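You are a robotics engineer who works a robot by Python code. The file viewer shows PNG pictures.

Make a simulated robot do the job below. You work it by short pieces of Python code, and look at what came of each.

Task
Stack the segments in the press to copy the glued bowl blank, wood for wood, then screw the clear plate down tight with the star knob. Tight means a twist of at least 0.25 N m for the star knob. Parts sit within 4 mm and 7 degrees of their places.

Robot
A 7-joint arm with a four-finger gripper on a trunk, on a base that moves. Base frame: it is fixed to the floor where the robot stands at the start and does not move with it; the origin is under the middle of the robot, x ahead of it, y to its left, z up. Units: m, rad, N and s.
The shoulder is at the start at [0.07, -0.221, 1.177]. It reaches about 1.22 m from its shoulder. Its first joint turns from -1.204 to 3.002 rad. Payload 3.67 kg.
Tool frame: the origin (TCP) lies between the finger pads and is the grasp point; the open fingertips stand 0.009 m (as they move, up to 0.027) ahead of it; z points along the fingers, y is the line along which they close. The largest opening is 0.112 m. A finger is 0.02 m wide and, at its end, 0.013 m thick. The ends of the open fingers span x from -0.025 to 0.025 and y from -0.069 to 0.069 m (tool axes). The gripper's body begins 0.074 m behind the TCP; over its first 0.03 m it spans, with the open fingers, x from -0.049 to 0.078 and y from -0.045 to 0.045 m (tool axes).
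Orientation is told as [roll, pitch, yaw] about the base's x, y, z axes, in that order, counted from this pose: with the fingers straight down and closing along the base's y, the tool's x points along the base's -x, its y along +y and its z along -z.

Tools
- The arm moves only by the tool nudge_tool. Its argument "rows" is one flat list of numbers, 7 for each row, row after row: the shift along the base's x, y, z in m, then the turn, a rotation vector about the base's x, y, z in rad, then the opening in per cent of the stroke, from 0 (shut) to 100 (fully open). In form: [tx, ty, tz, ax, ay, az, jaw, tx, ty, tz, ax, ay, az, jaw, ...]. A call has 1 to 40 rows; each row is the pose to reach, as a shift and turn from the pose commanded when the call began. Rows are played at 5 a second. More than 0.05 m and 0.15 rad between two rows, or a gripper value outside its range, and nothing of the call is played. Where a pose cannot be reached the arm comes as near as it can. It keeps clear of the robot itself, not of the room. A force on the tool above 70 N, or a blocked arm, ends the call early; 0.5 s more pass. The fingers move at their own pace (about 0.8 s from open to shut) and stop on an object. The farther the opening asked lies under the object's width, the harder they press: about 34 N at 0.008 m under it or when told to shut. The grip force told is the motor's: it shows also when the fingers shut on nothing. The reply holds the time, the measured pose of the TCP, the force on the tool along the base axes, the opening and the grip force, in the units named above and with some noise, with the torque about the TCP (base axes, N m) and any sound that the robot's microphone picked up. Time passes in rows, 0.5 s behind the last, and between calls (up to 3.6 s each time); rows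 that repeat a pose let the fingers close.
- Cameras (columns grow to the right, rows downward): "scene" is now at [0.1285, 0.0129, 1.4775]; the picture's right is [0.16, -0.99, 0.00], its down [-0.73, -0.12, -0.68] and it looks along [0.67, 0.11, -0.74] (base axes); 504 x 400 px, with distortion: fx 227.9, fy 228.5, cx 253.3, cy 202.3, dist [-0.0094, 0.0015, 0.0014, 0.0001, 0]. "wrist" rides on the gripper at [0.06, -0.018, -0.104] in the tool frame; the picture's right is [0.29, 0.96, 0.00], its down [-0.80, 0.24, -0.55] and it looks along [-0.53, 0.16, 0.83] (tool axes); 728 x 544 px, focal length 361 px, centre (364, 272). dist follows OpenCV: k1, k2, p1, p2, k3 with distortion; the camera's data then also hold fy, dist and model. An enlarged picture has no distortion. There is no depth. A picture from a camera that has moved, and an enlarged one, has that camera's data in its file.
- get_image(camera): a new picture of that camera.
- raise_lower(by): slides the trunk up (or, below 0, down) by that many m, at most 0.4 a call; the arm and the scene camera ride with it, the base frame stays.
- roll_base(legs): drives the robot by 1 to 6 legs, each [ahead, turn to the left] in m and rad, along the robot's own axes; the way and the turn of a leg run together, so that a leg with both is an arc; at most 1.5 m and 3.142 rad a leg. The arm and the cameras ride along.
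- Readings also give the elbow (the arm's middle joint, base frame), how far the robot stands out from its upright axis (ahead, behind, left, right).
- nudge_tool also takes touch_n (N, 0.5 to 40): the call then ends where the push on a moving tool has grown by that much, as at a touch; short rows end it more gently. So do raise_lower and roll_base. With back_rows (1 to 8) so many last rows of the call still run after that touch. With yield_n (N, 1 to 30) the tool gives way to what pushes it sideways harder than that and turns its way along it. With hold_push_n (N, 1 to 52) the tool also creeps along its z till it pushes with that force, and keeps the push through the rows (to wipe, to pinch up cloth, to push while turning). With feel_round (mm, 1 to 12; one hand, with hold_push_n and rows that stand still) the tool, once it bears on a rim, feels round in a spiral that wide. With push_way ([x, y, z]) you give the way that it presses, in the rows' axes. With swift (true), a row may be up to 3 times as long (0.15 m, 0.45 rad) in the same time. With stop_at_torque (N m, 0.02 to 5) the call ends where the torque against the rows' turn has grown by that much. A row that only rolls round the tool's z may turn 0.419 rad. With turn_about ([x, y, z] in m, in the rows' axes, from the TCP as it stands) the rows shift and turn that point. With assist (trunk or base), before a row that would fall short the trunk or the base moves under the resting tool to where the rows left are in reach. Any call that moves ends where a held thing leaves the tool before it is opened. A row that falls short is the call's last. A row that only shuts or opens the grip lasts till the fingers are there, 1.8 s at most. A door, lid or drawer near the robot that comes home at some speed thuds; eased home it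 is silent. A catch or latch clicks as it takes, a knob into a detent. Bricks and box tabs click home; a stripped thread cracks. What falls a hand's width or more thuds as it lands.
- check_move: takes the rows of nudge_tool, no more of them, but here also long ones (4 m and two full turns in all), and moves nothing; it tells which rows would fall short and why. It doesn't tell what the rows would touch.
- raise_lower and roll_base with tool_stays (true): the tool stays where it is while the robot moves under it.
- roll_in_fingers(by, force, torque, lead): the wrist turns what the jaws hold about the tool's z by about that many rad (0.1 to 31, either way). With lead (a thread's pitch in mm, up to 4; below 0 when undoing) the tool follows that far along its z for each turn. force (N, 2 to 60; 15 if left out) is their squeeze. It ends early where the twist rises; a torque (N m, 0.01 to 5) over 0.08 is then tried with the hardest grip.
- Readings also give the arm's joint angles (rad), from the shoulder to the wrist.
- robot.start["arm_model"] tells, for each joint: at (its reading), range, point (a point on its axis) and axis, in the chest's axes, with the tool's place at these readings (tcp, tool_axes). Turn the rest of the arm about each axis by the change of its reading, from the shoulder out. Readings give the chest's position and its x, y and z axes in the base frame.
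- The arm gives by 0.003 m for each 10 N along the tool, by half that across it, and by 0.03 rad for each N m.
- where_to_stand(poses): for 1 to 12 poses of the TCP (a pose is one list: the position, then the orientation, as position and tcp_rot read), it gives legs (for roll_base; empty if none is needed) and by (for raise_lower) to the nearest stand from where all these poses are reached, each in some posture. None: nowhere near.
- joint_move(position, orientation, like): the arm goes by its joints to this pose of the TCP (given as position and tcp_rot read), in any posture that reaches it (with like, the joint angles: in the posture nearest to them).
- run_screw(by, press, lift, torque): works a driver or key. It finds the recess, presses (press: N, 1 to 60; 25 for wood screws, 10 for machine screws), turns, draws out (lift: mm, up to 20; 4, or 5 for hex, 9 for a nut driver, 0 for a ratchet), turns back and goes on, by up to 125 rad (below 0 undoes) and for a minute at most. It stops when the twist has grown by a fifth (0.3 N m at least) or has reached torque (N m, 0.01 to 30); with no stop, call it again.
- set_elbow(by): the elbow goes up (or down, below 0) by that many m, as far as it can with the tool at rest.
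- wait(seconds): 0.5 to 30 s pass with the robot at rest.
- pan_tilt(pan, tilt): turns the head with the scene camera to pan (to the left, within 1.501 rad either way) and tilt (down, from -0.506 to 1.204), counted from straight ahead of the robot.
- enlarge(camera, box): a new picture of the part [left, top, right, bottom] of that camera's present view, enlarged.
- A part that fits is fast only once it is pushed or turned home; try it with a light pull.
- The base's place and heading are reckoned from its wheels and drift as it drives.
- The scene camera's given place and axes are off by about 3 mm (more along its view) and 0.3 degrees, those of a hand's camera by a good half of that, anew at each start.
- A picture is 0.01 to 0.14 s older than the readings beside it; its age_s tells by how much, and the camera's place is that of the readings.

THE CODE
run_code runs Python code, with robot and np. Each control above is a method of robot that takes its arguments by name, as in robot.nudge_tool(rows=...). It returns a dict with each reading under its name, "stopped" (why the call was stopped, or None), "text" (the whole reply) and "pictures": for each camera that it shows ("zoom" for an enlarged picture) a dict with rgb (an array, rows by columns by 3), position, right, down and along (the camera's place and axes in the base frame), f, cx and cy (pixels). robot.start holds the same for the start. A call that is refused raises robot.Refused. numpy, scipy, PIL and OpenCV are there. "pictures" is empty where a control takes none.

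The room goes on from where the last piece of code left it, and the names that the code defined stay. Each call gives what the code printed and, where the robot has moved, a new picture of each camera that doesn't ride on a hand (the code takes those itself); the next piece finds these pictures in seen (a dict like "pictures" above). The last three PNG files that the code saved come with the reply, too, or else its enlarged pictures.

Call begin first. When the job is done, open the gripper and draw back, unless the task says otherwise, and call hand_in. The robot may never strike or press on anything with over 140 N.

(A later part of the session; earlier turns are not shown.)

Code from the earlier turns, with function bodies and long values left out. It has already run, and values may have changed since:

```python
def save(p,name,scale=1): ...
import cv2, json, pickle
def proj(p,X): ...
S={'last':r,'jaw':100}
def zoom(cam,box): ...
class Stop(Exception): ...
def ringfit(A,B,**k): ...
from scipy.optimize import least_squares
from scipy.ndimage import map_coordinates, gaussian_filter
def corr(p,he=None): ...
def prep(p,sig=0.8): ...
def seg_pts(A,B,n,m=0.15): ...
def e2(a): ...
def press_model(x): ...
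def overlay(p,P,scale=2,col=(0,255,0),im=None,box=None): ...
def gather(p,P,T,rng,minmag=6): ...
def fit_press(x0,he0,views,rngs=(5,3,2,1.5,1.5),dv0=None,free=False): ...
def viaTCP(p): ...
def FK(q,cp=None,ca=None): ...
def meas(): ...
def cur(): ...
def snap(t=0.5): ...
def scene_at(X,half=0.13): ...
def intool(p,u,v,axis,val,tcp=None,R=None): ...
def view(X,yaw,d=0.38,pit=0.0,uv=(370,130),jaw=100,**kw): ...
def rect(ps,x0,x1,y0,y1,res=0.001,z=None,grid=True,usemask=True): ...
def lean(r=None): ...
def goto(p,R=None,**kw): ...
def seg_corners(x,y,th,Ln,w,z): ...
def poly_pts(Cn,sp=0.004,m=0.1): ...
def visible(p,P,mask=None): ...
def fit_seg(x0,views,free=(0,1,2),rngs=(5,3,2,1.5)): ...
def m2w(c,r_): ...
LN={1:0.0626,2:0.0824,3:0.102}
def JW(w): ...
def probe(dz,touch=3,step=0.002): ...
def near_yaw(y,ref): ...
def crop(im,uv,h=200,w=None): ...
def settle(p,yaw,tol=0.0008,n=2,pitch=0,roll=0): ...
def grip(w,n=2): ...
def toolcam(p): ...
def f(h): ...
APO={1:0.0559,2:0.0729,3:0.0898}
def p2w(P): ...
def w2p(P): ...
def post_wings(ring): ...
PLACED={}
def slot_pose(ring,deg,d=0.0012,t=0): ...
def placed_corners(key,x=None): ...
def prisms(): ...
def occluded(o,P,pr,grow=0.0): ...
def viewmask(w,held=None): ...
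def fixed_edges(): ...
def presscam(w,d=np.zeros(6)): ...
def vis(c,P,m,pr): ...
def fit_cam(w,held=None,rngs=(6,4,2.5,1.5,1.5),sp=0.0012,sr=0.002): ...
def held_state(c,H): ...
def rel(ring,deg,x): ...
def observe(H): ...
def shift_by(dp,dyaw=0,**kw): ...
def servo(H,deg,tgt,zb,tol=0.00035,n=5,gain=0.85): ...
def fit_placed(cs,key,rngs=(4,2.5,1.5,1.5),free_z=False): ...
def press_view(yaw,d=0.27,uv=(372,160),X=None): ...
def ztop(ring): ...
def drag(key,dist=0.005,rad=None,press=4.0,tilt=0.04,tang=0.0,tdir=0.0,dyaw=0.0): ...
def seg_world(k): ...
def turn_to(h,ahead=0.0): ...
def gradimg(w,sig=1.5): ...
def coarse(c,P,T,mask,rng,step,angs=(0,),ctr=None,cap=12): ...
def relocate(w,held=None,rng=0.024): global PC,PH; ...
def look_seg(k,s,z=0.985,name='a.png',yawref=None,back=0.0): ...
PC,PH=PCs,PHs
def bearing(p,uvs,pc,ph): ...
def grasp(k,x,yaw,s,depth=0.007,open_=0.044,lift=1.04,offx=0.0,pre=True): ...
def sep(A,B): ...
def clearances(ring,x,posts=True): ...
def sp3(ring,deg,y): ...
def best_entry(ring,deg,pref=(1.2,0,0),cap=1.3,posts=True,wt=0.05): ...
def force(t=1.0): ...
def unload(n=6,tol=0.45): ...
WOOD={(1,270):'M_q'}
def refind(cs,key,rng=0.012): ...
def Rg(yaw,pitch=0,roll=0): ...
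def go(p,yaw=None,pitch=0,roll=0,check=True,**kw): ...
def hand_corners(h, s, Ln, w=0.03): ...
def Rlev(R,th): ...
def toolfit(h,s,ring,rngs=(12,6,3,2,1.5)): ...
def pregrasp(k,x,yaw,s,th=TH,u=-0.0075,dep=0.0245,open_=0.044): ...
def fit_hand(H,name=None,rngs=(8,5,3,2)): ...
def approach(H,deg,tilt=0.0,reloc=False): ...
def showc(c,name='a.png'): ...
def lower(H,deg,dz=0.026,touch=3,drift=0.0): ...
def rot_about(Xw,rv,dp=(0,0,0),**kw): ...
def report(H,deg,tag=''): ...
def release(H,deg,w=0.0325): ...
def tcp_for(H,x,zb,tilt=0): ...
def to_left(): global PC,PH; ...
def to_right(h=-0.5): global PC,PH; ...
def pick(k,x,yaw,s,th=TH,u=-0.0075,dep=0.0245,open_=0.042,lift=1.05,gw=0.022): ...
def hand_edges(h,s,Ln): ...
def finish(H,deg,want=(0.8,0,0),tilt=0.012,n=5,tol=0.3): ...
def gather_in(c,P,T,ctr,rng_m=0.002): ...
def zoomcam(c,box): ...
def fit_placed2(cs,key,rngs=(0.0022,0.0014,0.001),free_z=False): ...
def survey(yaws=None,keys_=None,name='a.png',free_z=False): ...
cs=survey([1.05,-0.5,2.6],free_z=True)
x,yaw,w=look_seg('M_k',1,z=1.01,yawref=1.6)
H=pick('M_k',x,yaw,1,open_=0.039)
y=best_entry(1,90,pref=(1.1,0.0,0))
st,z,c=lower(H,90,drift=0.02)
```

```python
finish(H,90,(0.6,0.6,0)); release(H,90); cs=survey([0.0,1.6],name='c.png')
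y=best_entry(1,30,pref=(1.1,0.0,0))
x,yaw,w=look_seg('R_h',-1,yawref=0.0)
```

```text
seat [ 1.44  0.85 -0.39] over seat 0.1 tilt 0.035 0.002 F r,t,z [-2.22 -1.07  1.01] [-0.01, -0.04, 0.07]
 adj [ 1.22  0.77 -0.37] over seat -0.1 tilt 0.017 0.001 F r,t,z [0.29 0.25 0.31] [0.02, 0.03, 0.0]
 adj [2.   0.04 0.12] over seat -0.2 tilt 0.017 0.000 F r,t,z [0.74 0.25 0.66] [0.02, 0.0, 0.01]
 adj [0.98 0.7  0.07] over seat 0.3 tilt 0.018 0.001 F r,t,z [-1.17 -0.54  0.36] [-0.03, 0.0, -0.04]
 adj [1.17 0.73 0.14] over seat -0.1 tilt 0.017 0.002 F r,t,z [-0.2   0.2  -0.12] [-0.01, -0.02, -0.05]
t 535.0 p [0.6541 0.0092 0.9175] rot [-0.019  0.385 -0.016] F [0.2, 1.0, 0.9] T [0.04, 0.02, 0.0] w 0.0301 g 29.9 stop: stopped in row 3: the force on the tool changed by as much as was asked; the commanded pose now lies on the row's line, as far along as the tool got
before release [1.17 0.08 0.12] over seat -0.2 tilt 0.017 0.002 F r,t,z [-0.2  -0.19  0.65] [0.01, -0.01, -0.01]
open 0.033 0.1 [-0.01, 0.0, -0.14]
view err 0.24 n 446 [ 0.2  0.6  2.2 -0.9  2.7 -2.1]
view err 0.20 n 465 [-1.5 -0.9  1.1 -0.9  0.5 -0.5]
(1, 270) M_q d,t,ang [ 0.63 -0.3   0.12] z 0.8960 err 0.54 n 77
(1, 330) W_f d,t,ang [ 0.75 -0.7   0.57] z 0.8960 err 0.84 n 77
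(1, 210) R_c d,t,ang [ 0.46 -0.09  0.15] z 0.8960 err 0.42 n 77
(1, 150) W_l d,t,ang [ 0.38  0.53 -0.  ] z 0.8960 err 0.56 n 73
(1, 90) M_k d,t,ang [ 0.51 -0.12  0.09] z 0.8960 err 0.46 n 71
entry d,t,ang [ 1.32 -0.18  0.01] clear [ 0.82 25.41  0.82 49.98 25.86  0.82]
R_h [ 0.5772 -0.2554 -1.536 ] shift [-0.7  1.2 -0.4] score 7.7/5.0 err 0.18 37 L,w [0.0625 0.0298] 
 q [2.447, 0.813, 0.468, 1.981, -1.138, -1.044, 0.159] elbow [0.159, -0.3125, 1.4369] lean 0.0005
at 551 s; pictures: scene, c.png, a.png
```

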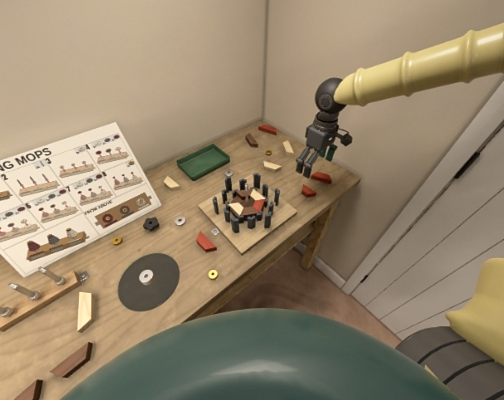

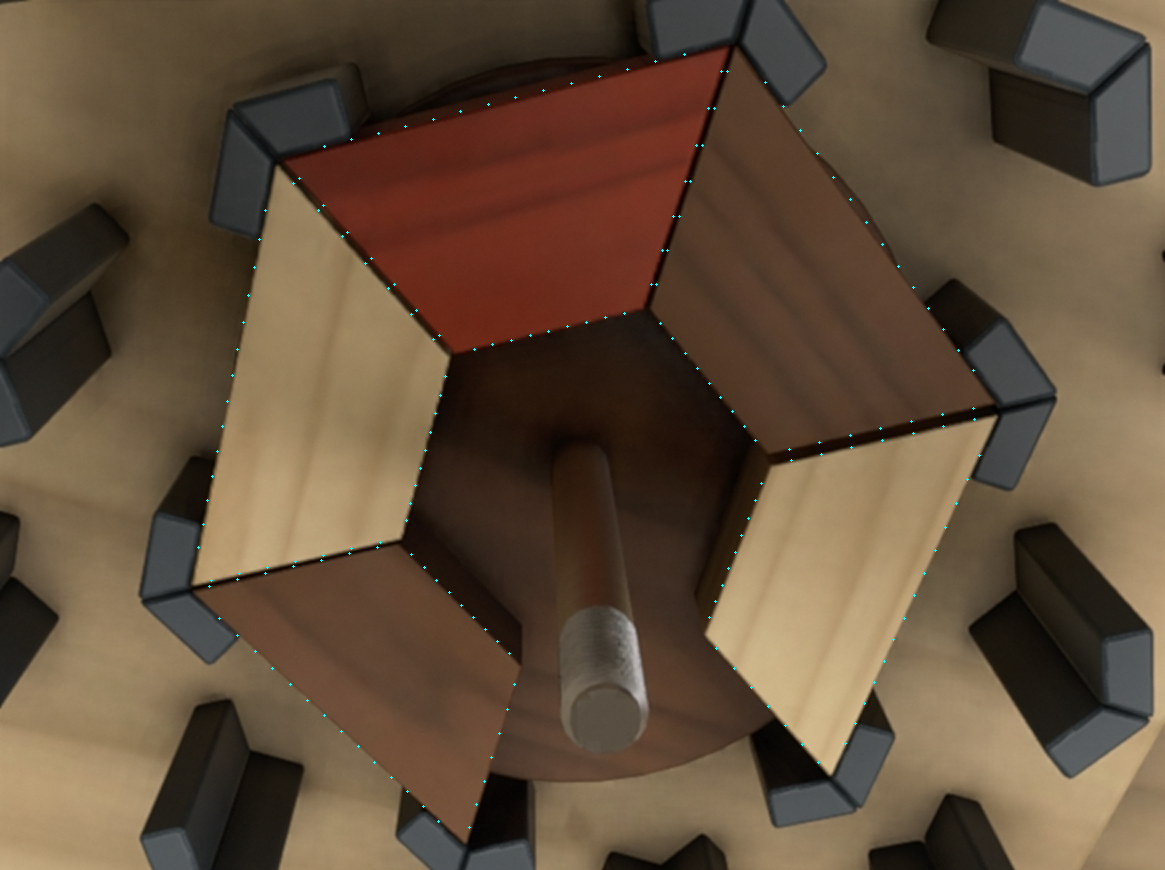

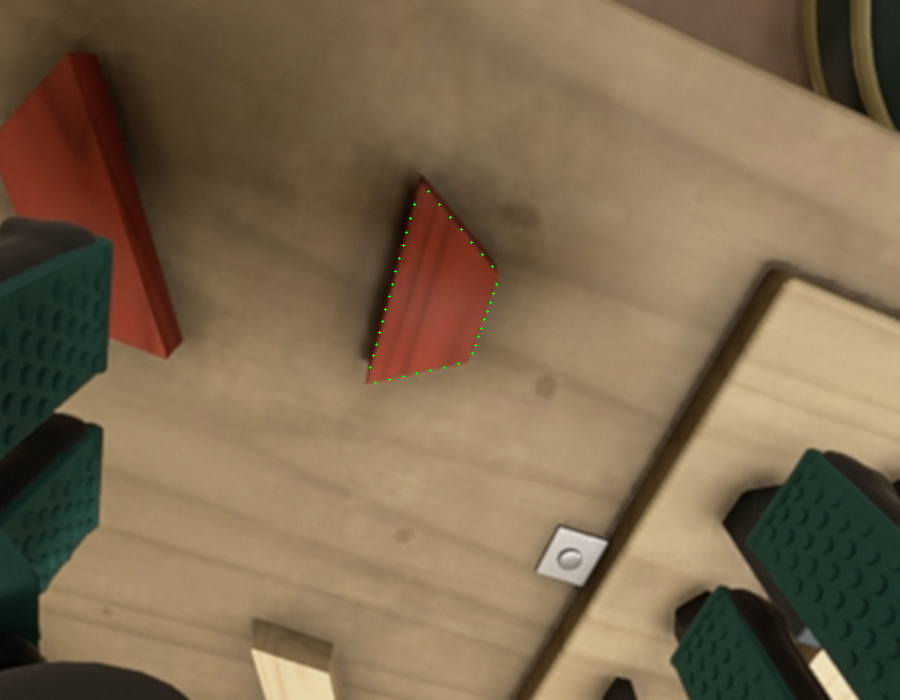

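```python
H=pick('R_h',x,yaw,-1,dep=0.025)
approach(H,30,0.025)
st,z,c=servo(H,30,sp3(1,30,y),ztop(1)+0.002,tol=0.00028,n=8)
st,z,c=lower(H,30,drift=0.01); showc(c)
```

```text
pre-grip [-7.5 -0.  25.9 24.5] err 0.33
 pre-grip [-7.6  1.  24.7 -8.4] err 0.25
w 0.0301 g 29.7 [0.2, -0.2, 0.9]
in hand [-8.03  0.62 24.   -0.56 -0.23] err 0.30 n 39
q [2.313, 0.421, 0.902, 2.084, -1.457, -1.187, -1.147] elbow [0.3445, -0.2106, 1.4815]
  high [-4.89 -1.37  0.17] 0.9363 0.26 259
  servo [-0.65  0.08  0.21] zb 0.9020 err 0.30 n 241 F [0.16, 0.27, -0.14]
  servo [ 1.61 -0.56  0.17] zb 0.8977 err 0.30 n 245 F [0.08, 0.32, -0.36]
  servo [1.21 0.13 0.17] zb 0.8982 err 0.30 n 241 F [-0.16, -0.06, 0.0]
  servo [1.24 0.08 0.16] zb 0.8982 err 0.28 n 242 F [-0.24, 0.02, -0.21]
t 577.1 p [ 0.6995 -0.0184  0.9325] rot [0.034 0.387 2.098] F [-0.2, -0.6, -0.2] T [-0.01, 0.02, 0.01] w 0.0301 g 30.3 stop: stopped in row 12: the force on the tool changed by as much as was asked; the commanded pose now lies on the row's line, as far along as the tool got
lowered [1.44 0.1  0.05] bottom over seat 12.9 mm F r,t,z [-0.82  0.1  -0.15] [-0.01, -0.01, 0.02]
at 578 s; pictures: scene, b.png, a.png
```

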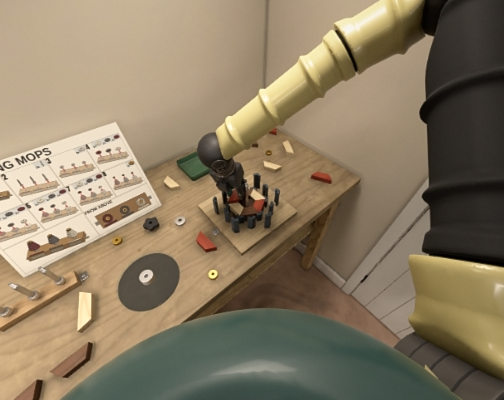

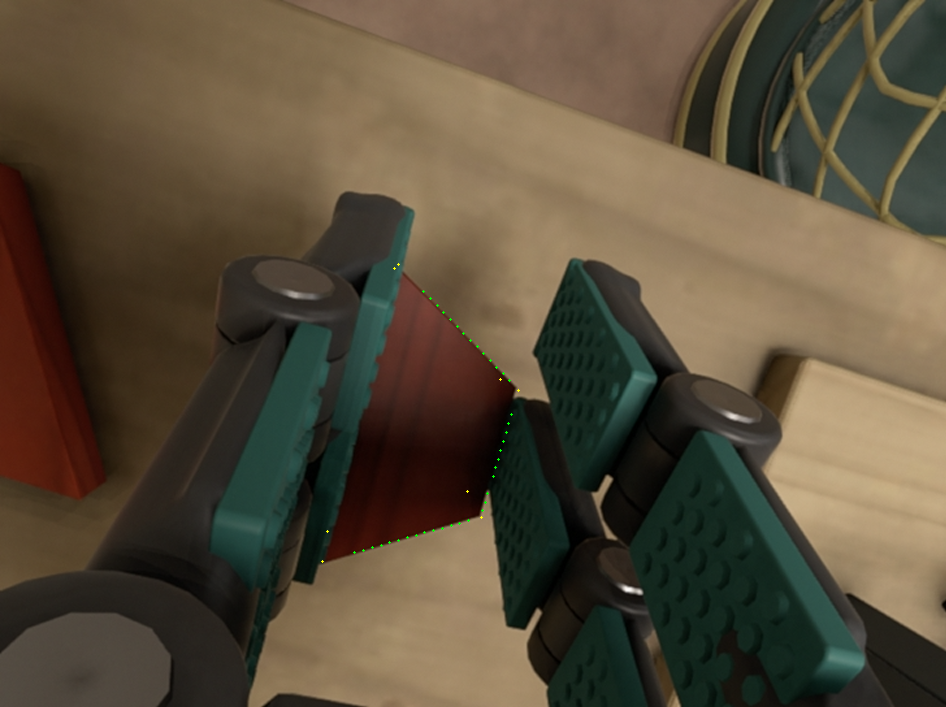

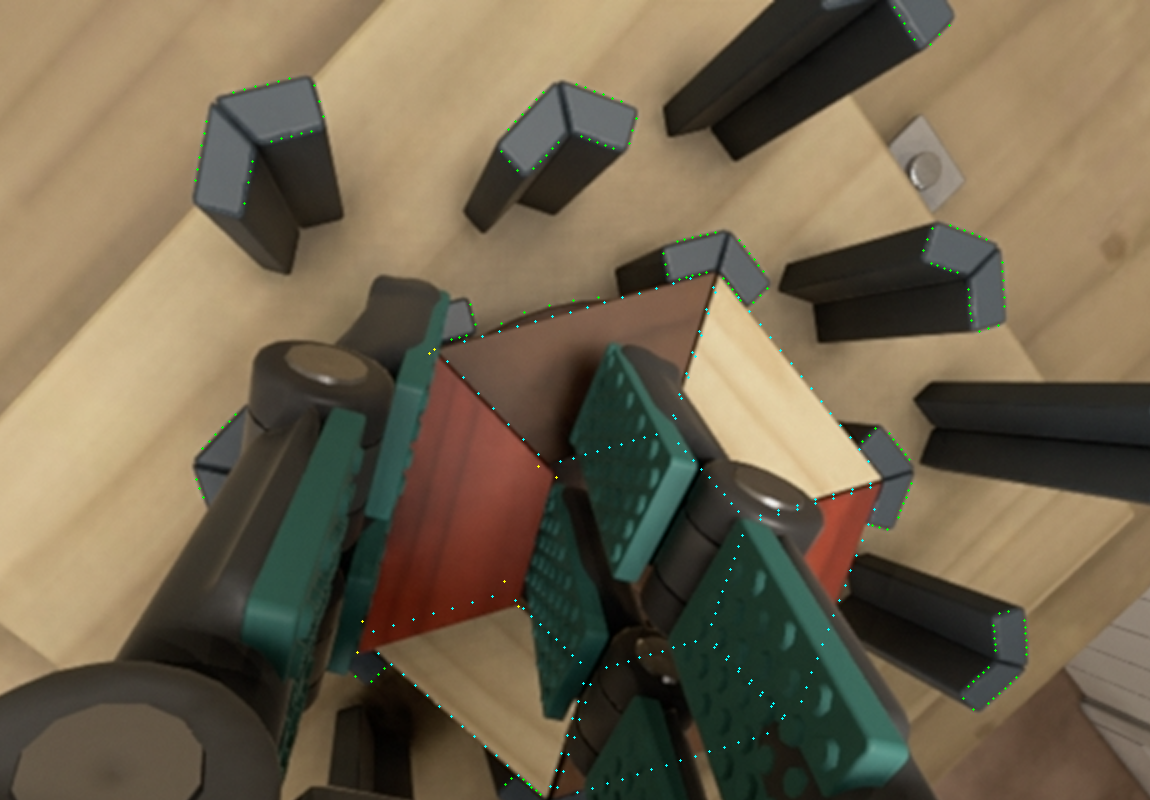

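```python
shift_by(-0.0002*e2(np.radians(30)))
st,z,c=lower(H,30,dz=0.016,touch=4.5,drift=0.015)
```

```text
t 581.8 p [ 0.6982 -0.0201  0.9189] rot [0.031 0.384 2.097] F [0.3, 0.7, 0.4] T [0.02, 0.01, -0.03] w 0.0301 g 30.3 stop: stopped in row 17: the force on the tool changed by as much as was asked; the commanded pose now lies on the row's line, as far along as the tool got
lowered [ 1.86 -0.34  0.05] bottom over seat -1.2 mm F r,t,z [-0.52 -0.12  0.59] [-0.02, -0.01, 0.03]
at 582 s; pictures: scene
```

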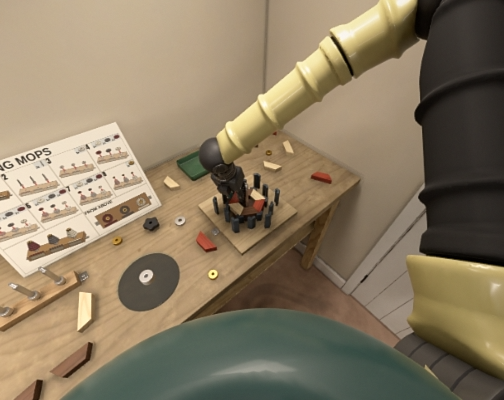

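```python
finish(H,30,(1.0,-0.2,0),n=3); release(H,30); cs=survey([2.1,0.5],free_z=True); save(scene_at(np.r_[PC,0.9],0.1),'b.png',2)
```

```text
seat [ 1.84 -0.34  0.06] over seat -1.2 tilt 0.029 0.000 F r,t,z [-0.16 -0.02  1.04] [0.01, -0.02, 0.02]
 adj [1.99 0.48 0.06] over seat -1.3 tilt 0.020 -0.002 F r,t,z [0.38 0.29 0.56] [-0.01, 0.04, 0.04]
 adj [ 1.27 -0.67  0.03] over seat -1.3 tilt 0.011 -0.001 F r,t,z [-1.87  2.24  0.63] [0.02, 0.15, 0.01]
 adj [ 1.12 -0.56 -0.09] over seat -1.3 tilt 0.009 -0.001 F r,t,z [-2.32  0.07  1.18] [-0.08, 0.14, -0.08]
  unload [-2.51 -1.9   1.16]
  unload [-0.92 -0.36  3.16]
  unload [-2.17 -1.66  0.99]
  unload [-0.68  0.24  0.75]
before release [ 1.22 -0.59  0.01] over seat -1.2 tilt 0.005 -0.002 F r,t,z [-0.56  0.4   0.97] [0.02, 0.01, -0.02]
open 0.032 0.0 [0.13, 0.35, -0.03]
view err 0.20 n 429 [ 0.2 -0.7  0.5 -1.3  1.4 -1.8]
view err 0.23 n 426 [-0.6  0.1 -0.5 -2.   0.7 -0.6]
(1, 270) M_q d,t,ang [ 0.48 -0.34  0.1 ] z 0.8964 err 0.20 n 77
(1, 330) W_f d,t,ang [ 0.99 -0.62  0.49] z 0.8960 err 0.79 n 77
(1, 210) R_c d,t,ang [ 0.38 -0.03  0.1 ] z 0.8960 err 0.50 n 77
(1, 150) W_l d,t,ang [ 0.35  0.61 -0.12] z 0.8958 err 0.62 n 72
(1, 90) M_k d,t,ang [0.75 0.16 0.17] z 0.8963 err 0.38 n 73
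(1, 30) R_h d,t,ang [ 0.93 -0.38  0.05] z 0.8960 err 0.31 n 70
at 603 s; pictures: scene, a.png, b.png
```

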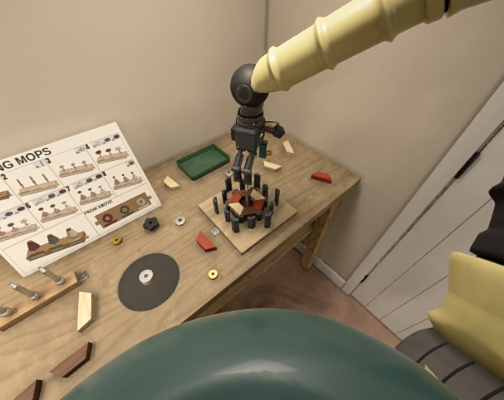

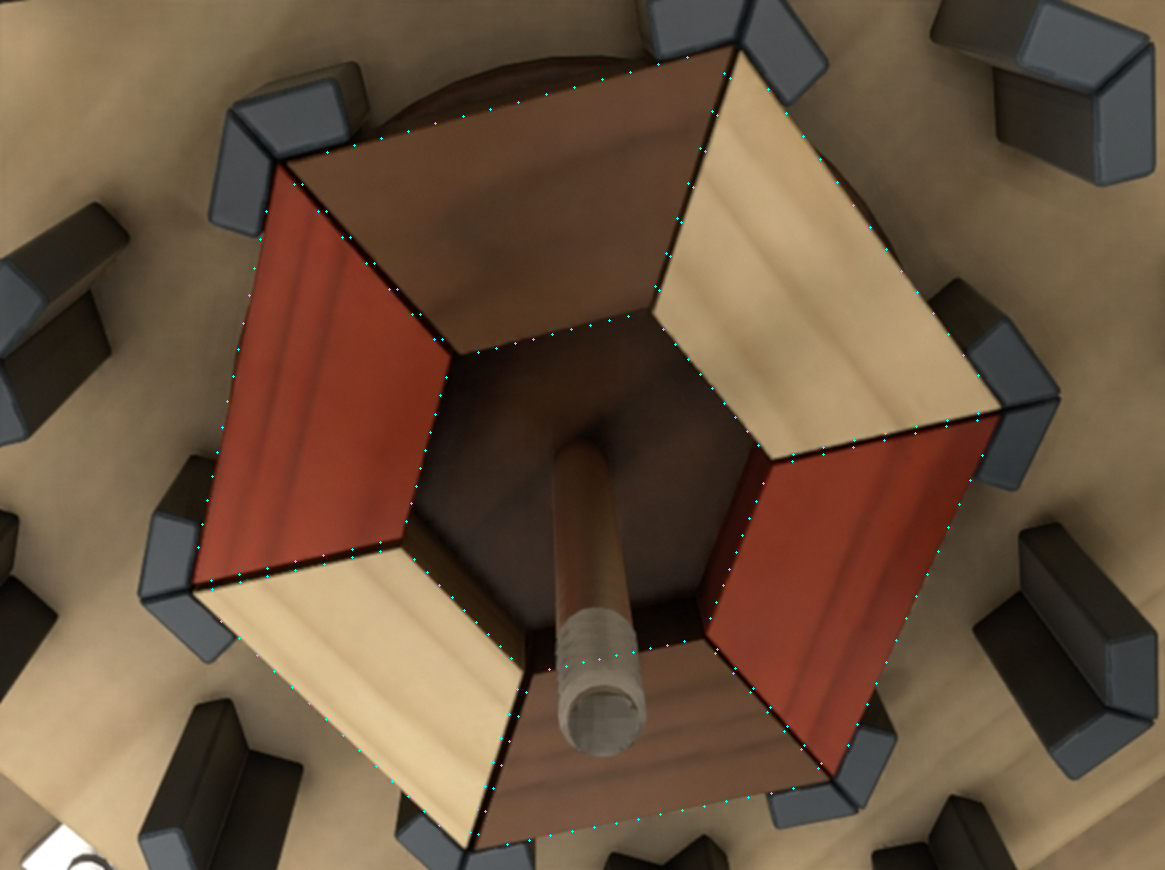

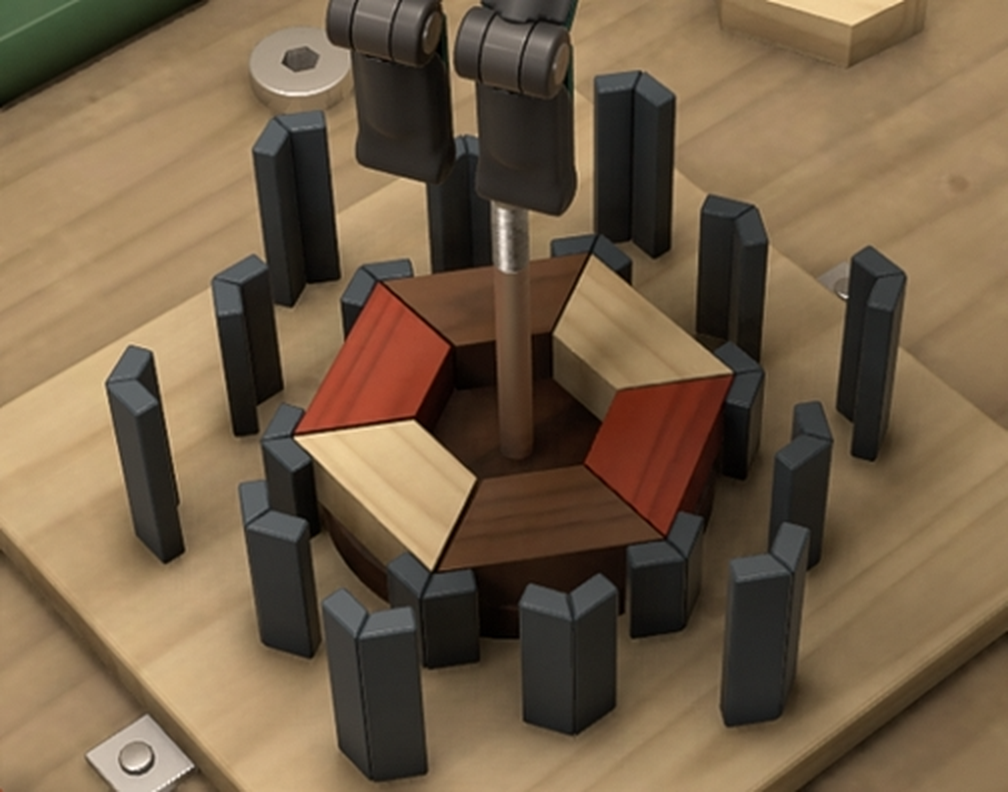

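```python
def insert(H,deg,pref=(1.1,0,0),reloc=False,tol=0.0003,n=6,tilt=0.0):
    ring=H['ring']; y=best_entry(ring,deg,pref=pref)
    approach(H,deg,tilt,reloc=reloc)
    bias=0.4 if H['s']<0 else 0.0
    st,z,c=servo(H,deg,sp3(ring,deg,y+[bias,0,0]),ztop(ring)+0.002,tol=tol,n=n)
    for i in range(4):
        left=z-ztop(ring-1); st,z,c=lower(H,deg,dz=left+0.003,touch=3 if i==0 else 4)
        over=z-ztop(ring-1)
        if over<0.0012: break
        F=np.array(S['last']['mean force'])
        if over>0.016: showc(c); raise Stop('blocked at the top')
        pc,Rc=cur(); goto(pc+np.r_[np.clip(F[:2]/5000,-0.0004,0.0004),0],Rc,v=False)
    else: showc(c); raise Stop('not seated')
    showc(c); return c
def finish(H,deg,want=(0.8,0,0),tilt=0.0,n=4,tol=0.35):
    ring=H['ring']; al=np.radians(deg)+PH; st,z,c=report(H,deg,' seat'); bias=0.4 if H['s']<0 else 0.1
    for i in range(n):
        r_=rel(ring,deg,st); F=c['F']; dt=np.clip(tilt-c['tilt'],-0.02,0.02) if abs(c['tilt']-tilt)>0.008 else 0
        dr=r_[0]-want[0]-bias; dtn=want[1]-r_[1]; da=np.radians(want[2]-r_[2])
        if abs(F[0])>0.9 and F[0]*dr<0: dr=0
        if abs(F[1])>0.9 and F[1]*dtn<0: dtn=0
        if dt==0 and abs(dr)<tol and abs(dtn)<tol and abs(da)<0.008: break
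        dz=(F[2]-0.5)/4000 if F[2]>1.2 else 0
        X=p2w(c['C'][4:].mean(0))[0]
        rot_about(X,dt*e2(al+np.pi/2)+[0,0,da if abs(da)>0.006 else 0],0.7e-3*(np.clip(dr,-1,1)*e2(al)+np.clip(dtn,-1,1)*e2(al+np.pi/2))+[0,0,dz],astep=0.01,step=0.0005)
        st,z,c=report(H,deg,' adj')
    for i in range(4):
        F=force(); 
        if np.abs(F[:2]).max()<0.7 and F[2]<2.5: break
        print('  unload',F); d=np.where(np.abs(F)>0.45,F/8000,0); d[2]=(F[2]-1)/3500 if F[2]>2 else 0
        pc,Rc=cur(); goto(pc+d,Rc,v=False)
    if F[2]<0.3: shift_by([0,0,-0.0015],step=0.0003,touch_n=1.0,ok=True)
x,yaw,w=look_seg('R_g',1,yawref=0.4,name='c.png')
H=pick('R_g',x,yaw,1,dep=0.025)
c=insert(H,120)
```

```text
R_g [ 0.5908 -0.3645  2.0127] shift [-4.6 -4.  -0.3] score 7.9/5.3 err 0.17 37 L,w [0.0821 0.0298] 
 q [2.37, 0.852, 0.49, 1.759, -1.11, -1.114, -0.449] elbow [0.1598, -0.3221, 1.4046] lean 0.0007
 pre-grip [-9.3  1.9 25.5  2.8] err 0.34
 pre-grip [-7.2  0.2 24.2 -5.6] err 0.22
 pre-grip [-8.  -0.3 25.6  1.4] err 0.38
w 0.03 g 29.7 [-0.3, 0.4, 1.3]
in hand [-7.57  0.19 25.6   1.2  -0.15] err 0.10 n 45
entry d,t,ang [ 2.06 -0.   -0.  ] clear [1.3]
q [2.419, 0.279, 0.744, 2.012, -0.831, -1.283, 0.066] elbow [0.36, -0.1438, 1.5331]
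  high [-0.84 -0.58 -0.05] 0.9364 0.30 229
  servo [ 0.54  0.8  -0.06] zb 0.9214 err 0.29 n 225 F [0.2, 0.29, -0.06]
  servo [ 1.46 -0.27 -0.02] zb 0.9183 err 0.31 n 230 F [0.13, -0.01, -0.21]
  servo [ 1.71 -0.14 -0.04] zb 0.9180 err 0.32 n 228 F [-0.21, 0.33, -0.46]
  servo [ 2.97 -0.39 -0.05] zb 0.9177 err 0.34 n 226 F [-0.01, 0.38, -0.63]
  servo [ 2.19  0.15 -0.03] zb 0.9185 err 0.31 n 229 F [-0.06, 0.7, -0.13]
t 637.5 p [0.6262 0.0127 0.94  ] rot [0.008 0.383 0.52 ] F [0.0, 0.7, 0.7] T [0.02, -0.02, 0.02] w 0.03 g 30.1 stop: stopped in row 26: the force on the tool changed by as much as was asked; the commanded pose now lies on the row's line, as far along as the tool got
lowered [ 1.63  0.21 -0.02] bottom over seat -1.3 mm F r,t,z [0.21 0.24 0.96] [0.04, -0.04, -0.01]
at 638 s; pictures: scene, c.png, b.png, a.png
```

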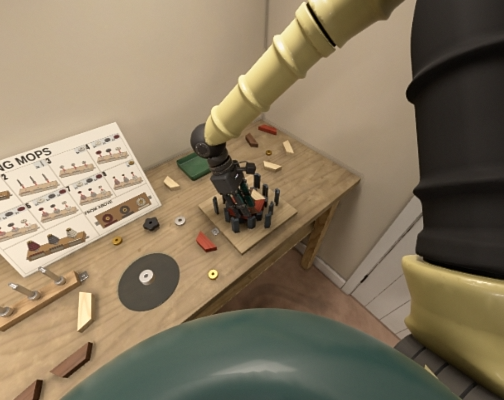

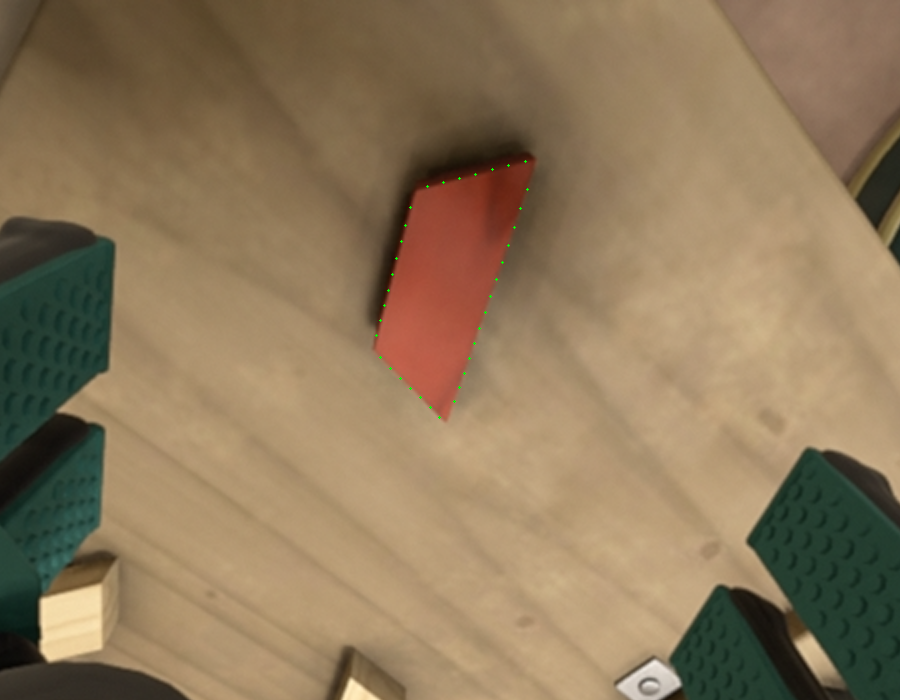

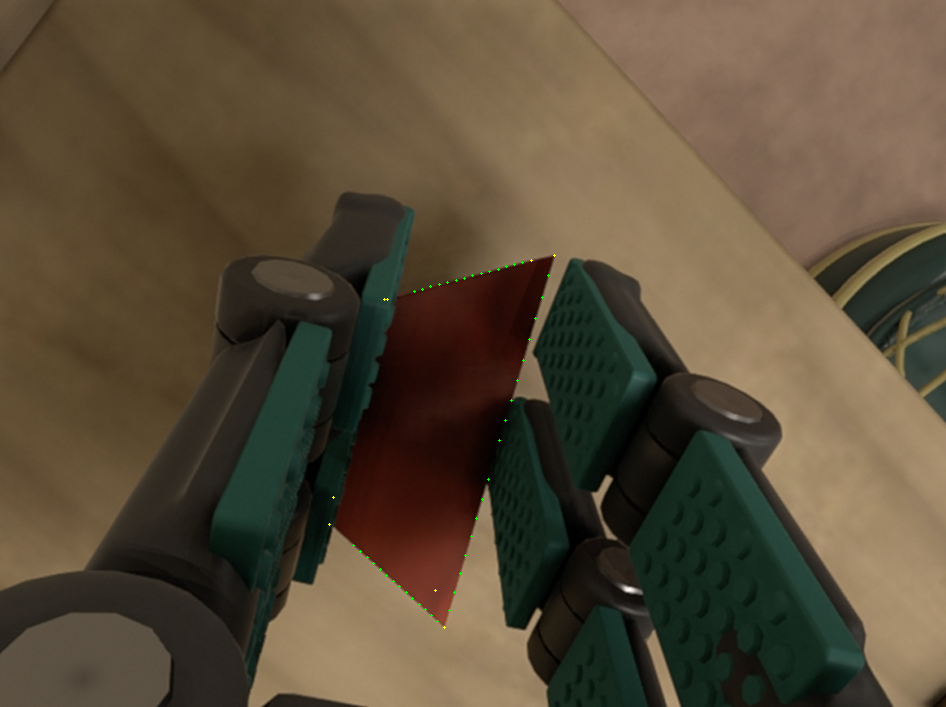

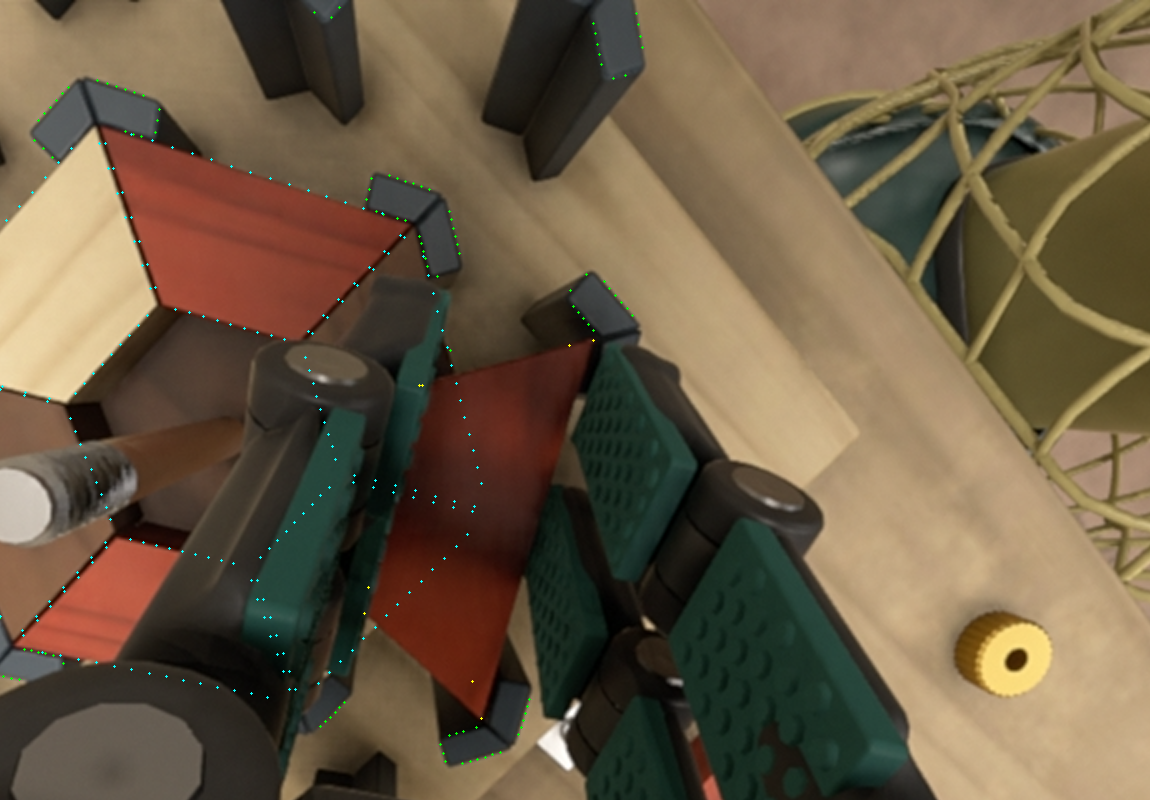

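```python
finish(H,120,(0.7,0.4,0)); release(H,120); cs=survey(name='b.png'); save(scene_at(np.r_[PC,0.9],0.1),'c.png',2)
x,yaw,w=look_seg('M_e',-1,yawref=0.4)
```

```text
seat [ 1.65  0.21 -0.03] over seat -1.3 tilt -0.007 0.000 F r,t,z [0.02 0.06 1.01] [0.0, 0.0, -0.04]
 adj [0.94 0.76 0.  ] over seat -1.3 tilt -0.006 -0.001 F r,t,z [-0.39  0.1   0.6 ] [0.0, -0.04, 0.0]
 adj [ 0.9  -0.1  -0.03] over seat -0.5 tilt -0.008 0.001 F r,t,z [-0.41  0.   -0.3 ] [0.03, -0.02, -0.01]
 adj [0.31 0.35 0.01] over seat -1.1 tilt -0.005 0.001 F r,t,z [-0.42 -0.04 -0.75] [-0.05, 0.01, 0.01]
 adj [ 0.65 -0.29 -0.03] over seat -0.5 tilt -0.007 0.001 F r,t,z [-0.12 -0.33 -0.73] [-0.03, 0.01, 0.01]
t 645.4 p [0.6265 0.0129 0.9405] rot [0.009 0.386 0.519] F [-0.1, 0.9, 1.3] T [0.02, -0.03, 0.01] w 0.03 g 30.2 stop: stopped in row 5: the force on the tool changed by as much as was asked; the commanded pose now lies on the row's line, as far along as the tool got
before release [ 1.21  0.21 -0.01] over seat -1.2 tilt -0.007 -0.000 F r,t,z [ 0.14 -0.03  0.37] [0.02, -0.02, 0.0]
open 0.0328 0.0 [0.01, 0.07, 0.15]
view err 0.21 n 431 [-1.3 -0.7  1.3 -1.9  1.1 -2. ]
(2, 120) R_g d,t,ang [0.78 0.32 0.23] z 0.9160 err 0.58 n 40
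M_e [ 0.7675 -0.2519 -1.1459] shift [ 0.3 -2.  -0.1] score 8.0/5.5 err 0.34 37 L,w [0.0833 0.0304] 
 q [2.187, 0.534, 0.654, 1.576, -0.977, -1.075, -0.304] elbow [0.3293, -0.2709, 1.4127] lean 0.0005
at 656 s; pictures: scene, b.png, c.png, a.png
```

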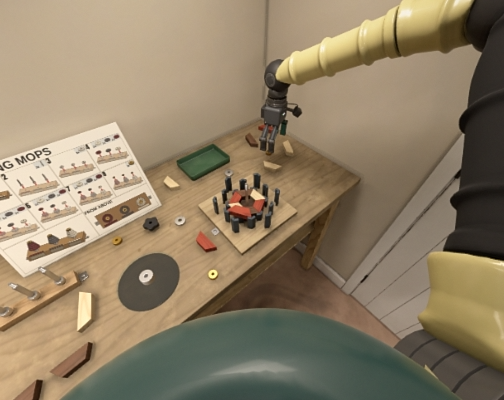

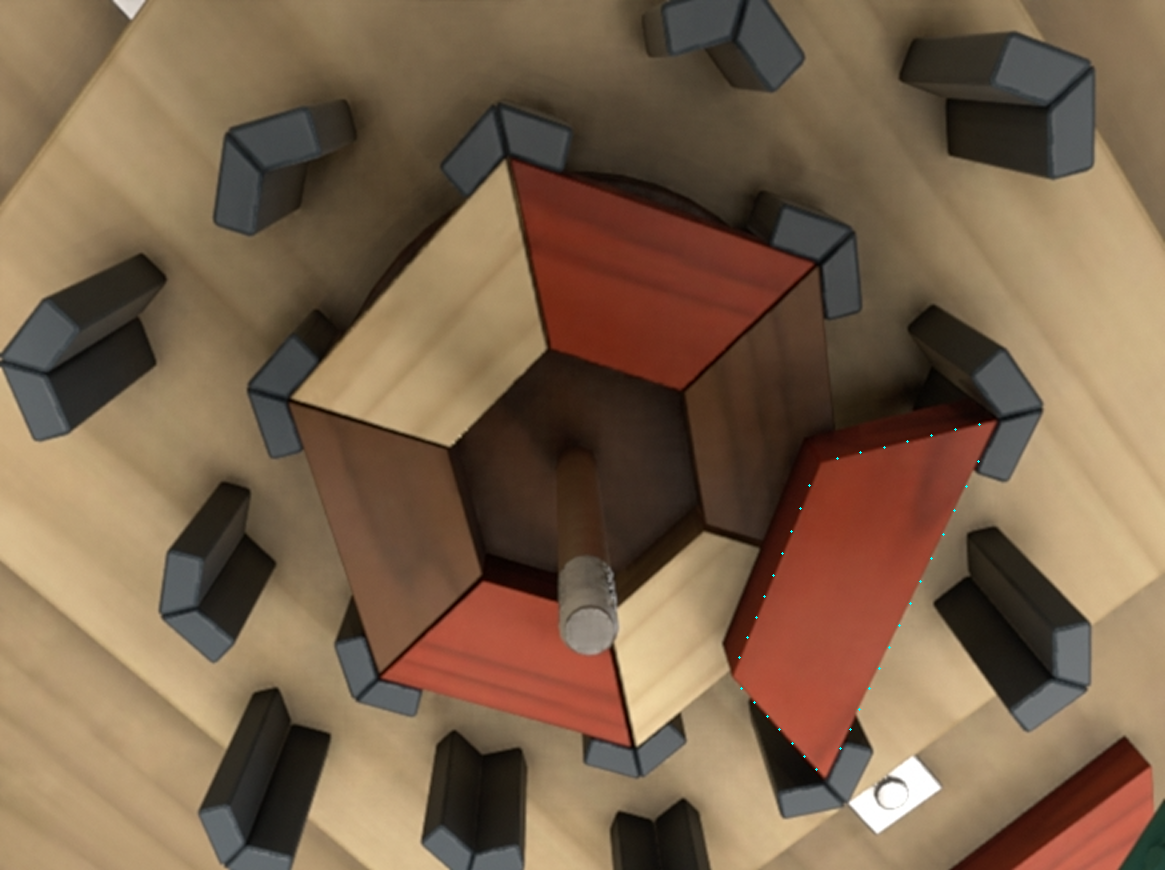

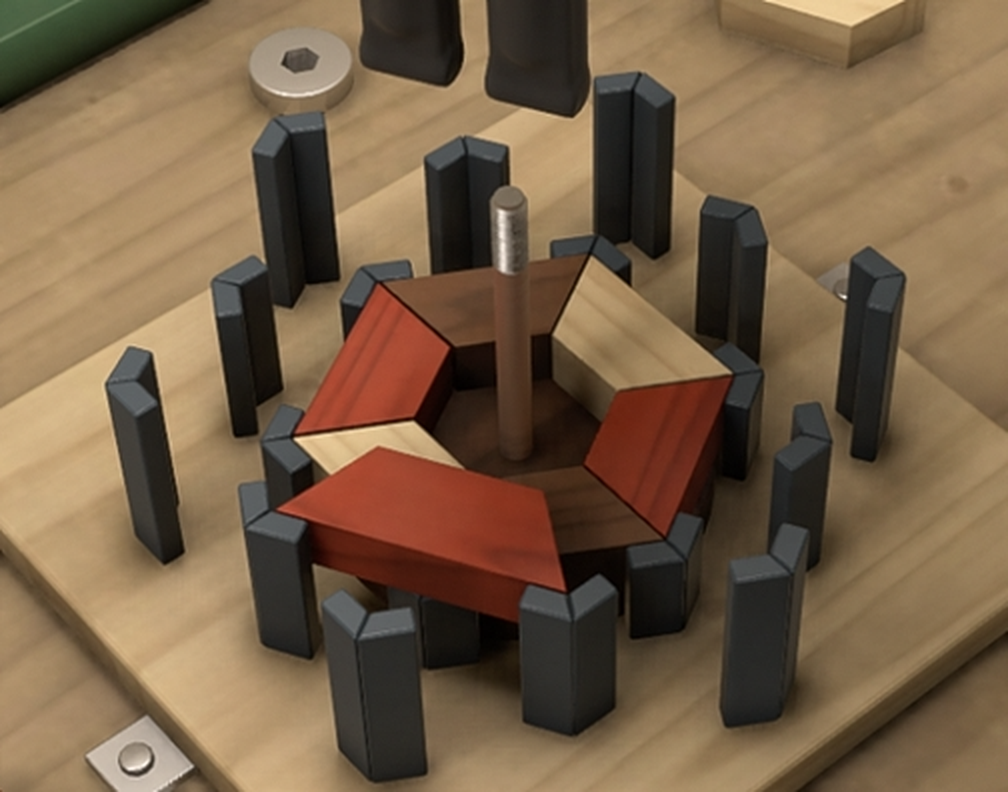

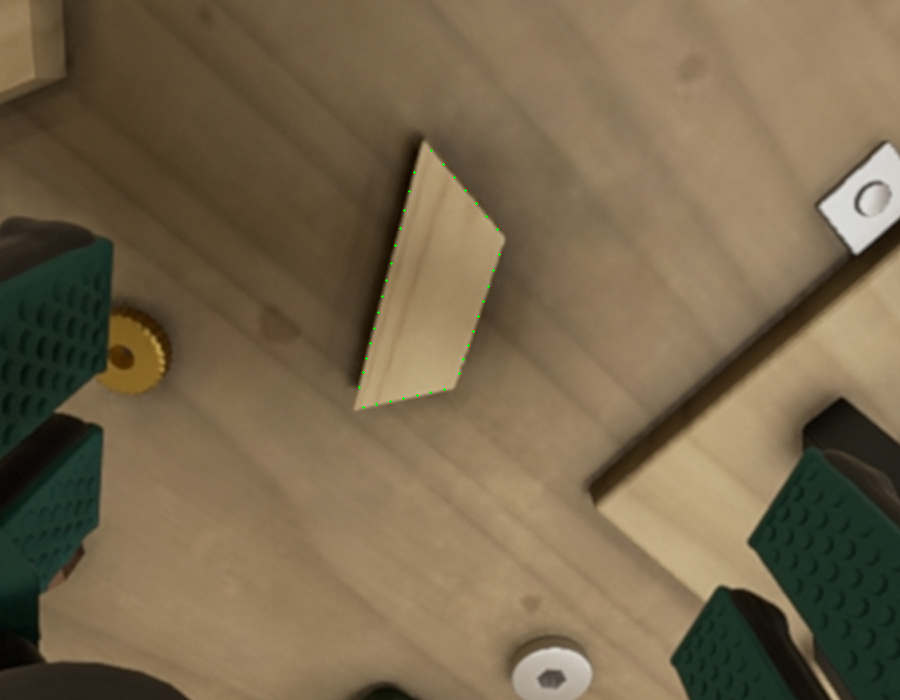

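```python
H=pick('M_e',x,yaw,-1,dep=0.025)
c=insert(H,180,pref=(1.1,0.2,0))
finish(H,180,(0.7,0.3,0)); release(H,180); cs=survey(name='c.png')
```

```text
pre-grip [ -7.4   0.9  25.4 -14.1] err 0.56
w 0.0298 g 30.1 [-0.3, -0.3, -0.2]
in hand [-7.55 -0.05 23.56  0.26 -0.63] err 0.13 n 41
entry d,t,ang [1.32 0.44 0.3 ] clear [0.59 0.59]
q [2.627, 0.384, 0.351, 2.121, -0.201, -0.759, 1.391] elbow [0.2523, -0.1554, 1.5804]
  high [ 0.38 -0.85  0.35] 0.9352 0.21 199
  servo [-1.23  0.2  -0.1 ] zb 0.9233 err 0.23 n 212 F [-0.16, -0.07, -0.3]
  servo [2.02 1.27 0.38] zb 0.9172 err 0.25 n 216 F [0.04, -0.21, -0.53]
  servo [1.83 0.11 0.37] zb 0.9178 err 0.23 n 216 F [-0.29, 0.03, -0.62]
  servo [1.83 0.16 0.36] zb 0.9178 err 0.25 n 217 F [0.18, 0.13, -0.46]
t 679.3 p [ 0.6047 -0.0246  0.9585] rot [-0.005  0.384 -1.575] F [0.5, 0.1, 1.0] T [0.03, 0.0, 0.01] w 0.0298 g 29.7 stop: stopped in row 5: the force on the tool changed by as much as was asked; the commanded pose now lies on the row's line, as far along as the tool got
lowered [2.55 0.54 0.38] bottom over seat 19.0 mm F r,t,z [-0.11  0.14  0.85] [0.03, -0.02, -0.04]
Traceback (most recent call last):
  File "code77", line 3, in <module>
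    c=insert(H,180,pref=(1.1,0.2,0))
  File "code75", line 12, in insert
    if over>0.016: showc(c); raise Stop('blocked at the top')
                             ^^^^^^^^^^^^^^^^^^^^^^^^^^^^^^^^
Stop: blocked at the top
at 680 s; pictures: scene, b.png, a.png
```

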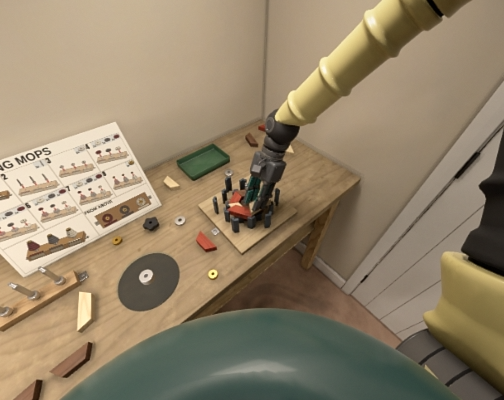

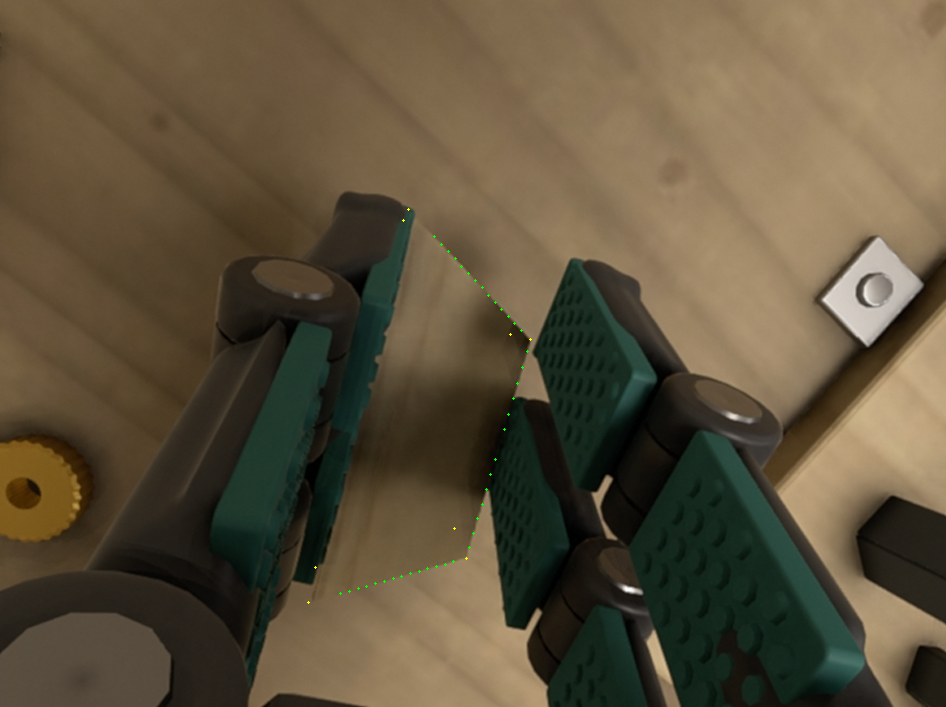

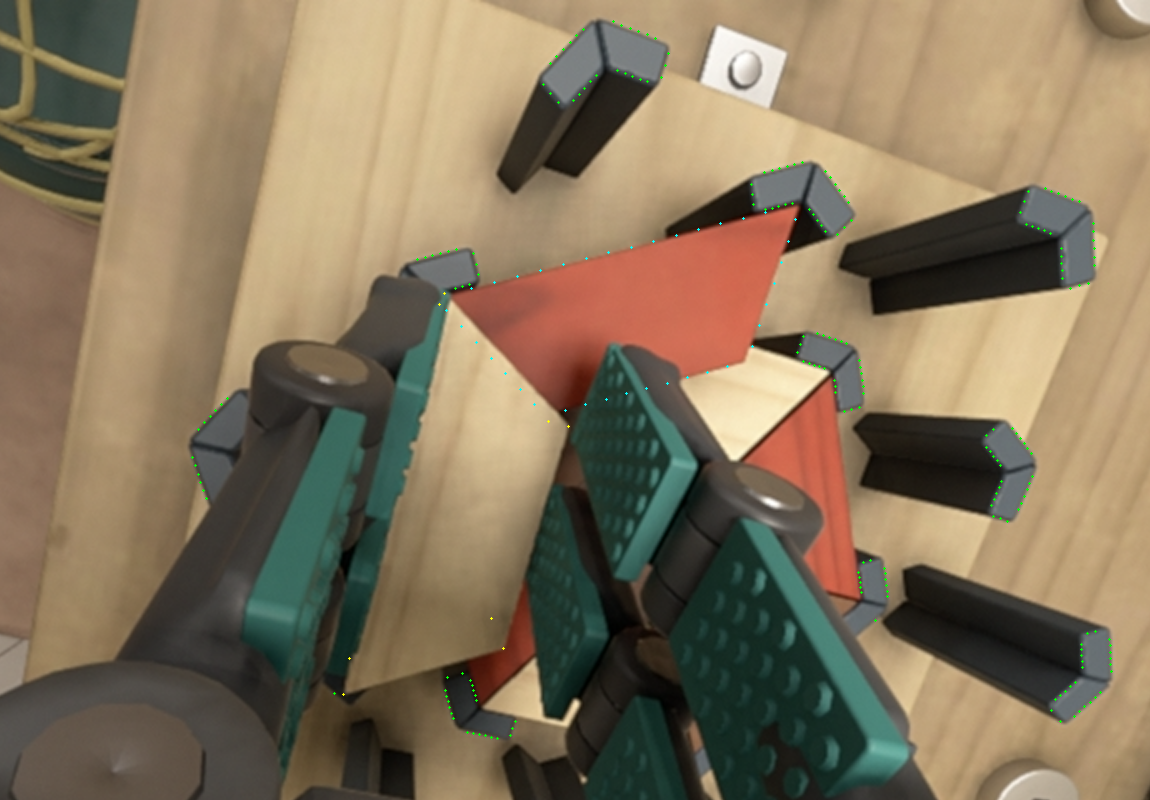

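```python
def enter(H,deg,y,tol=0.0003,tries=5):
    ring=H['ring']; bias=0.2 if H['s']<0 else 0.0; tg=sp3(ring,deg,y+[bias,0,0])
    for a in range(tries):
        st,z,c=servo(H,deg,tg,ztop(ring)+0.0008,tol=tol,n=6,gain=0.7)
        r=shift_by([0,0,-0.005],step=0.0007,touch_n=2.0,ok=True)
        st,z,c=report(H,deg,' entry')
        if z-ztop(ring-1)<0.0172: break
        shift_by([0,0,0.002])
    else: showc(c); raise Stop('blocked at the top')
    for i in range(5):
        left=z-ztop(ring-1); st,z,c=lower(H,deg,dz=left+0.004,touch=3.5)
        over=z-ztop(ring-1)
        if over<0.0008: break
        F=np.array(S['last']['mean force'])
        pc,Rc=cur(); goto(pc+np.r_[np.clip(F[:2]/5000,-0.0004,0.0004),0],Rc,v=False)
    else: showc(c); raise Stop('not seated')
    showc(c); return c
def insert(H,deg,pref=(1.1,0,0),reloc=False,tilt=0.0):
    y=best_entry(H['ring'],deg,pref=pref); approach(H,deg,tilt,reloc=reloc); return enter(H,deg,y)
shift_by([0,0,0.002])
c=enter(H,180,np.array([1.32,0.5,0.3]))
```

```text
servo [3.16 0.13 0.38] zb 0.9168 err 0.23 n 217 F [-0.12, 0.04, -0.26]
  servo [1.79 0.69 0.38] zb 0.9175 err 0.24 n 220 F [0.03, -0.06, -0.62]
  servo [1.79 0.67 0.38] zb 0.9175 err 0.24 n 220 F [-0.33, -0.17, -0.09]
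  servo [1.   0.42 0.39] zb 0.9160 err 0.25 n 223 F [0.25, -0.01, -0.42]
  servo [0.99 0.36 0.38] zb 0.9161 err 0.25 n 221 F [-0.11, 0.18, -0.51]
  servo [0.97 0.75 0.39] zb 0.9168 err 0.26 n 220 F [-0.18, 0.17, -0.37]
  servo [1.94 0.11 0.37] zb 0.9179 err 0.25 n 216 F [0.04, 0.04, -0.43]
t 688.4 p [ 0.6035 -0.0252  0.9587] rot [-0.003  0.384 -1.575] F [0.0, 0.6, 1.6] T [0.05, -0.04, 0.01] w 0.0298 g 30.2 stop: stopped in row 7: the force on the tool changed by as much as was asked; the commanded pose now lies on the row's line, as far along as the tool got
 entry [ 2.36 -0.13  0.37] over seat 19.2 tilt -0.004 -0.001 F r,t,z [0.41 0.08 1.43] [0.02, -0.01, -0.03]
  servo [2.24 0.46 0.37] zb 0.9169 err 0.24 n 218 F [-0.23, -0.04, -0.49]
  servo [2.24 0.49 0.36] zb 0.9168 err 0.24 n 219 F [0.23, -0.15, -0.1]
  servo [1.46 0.25 0.38] zb 0.9166 err 0.23 n 220 F [-0.07, 0.17, -0.47]
 entry [ 0.55 -0.09  0.39] over seat 16.4 tilt -0.004 -0.000 F r,t,z [ 0.07  0.   -0.12] [0.01, 0.03, 0.0]
t 698.6 p [ 0.6019 -0.0236  0.9383] rot [-0.004  0.383 -1.574] F [-0.8, -0.5, 1.7] T [-0.01, -0.03, 0.02] w 0.0298 g 30.2 stop: stopped in row 20: the force on the tool changed by as much as was asked; the commanded pose now lies on the row's line, as far along as the tool got
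lowered [0.48 0.31 0.41] bottom over seat -0.5 mm F r,t,z [-0.4  -0.24  1.49] [-0.01, -0.03, -0.04]
at 699 s; pictures: scene, a.png
```

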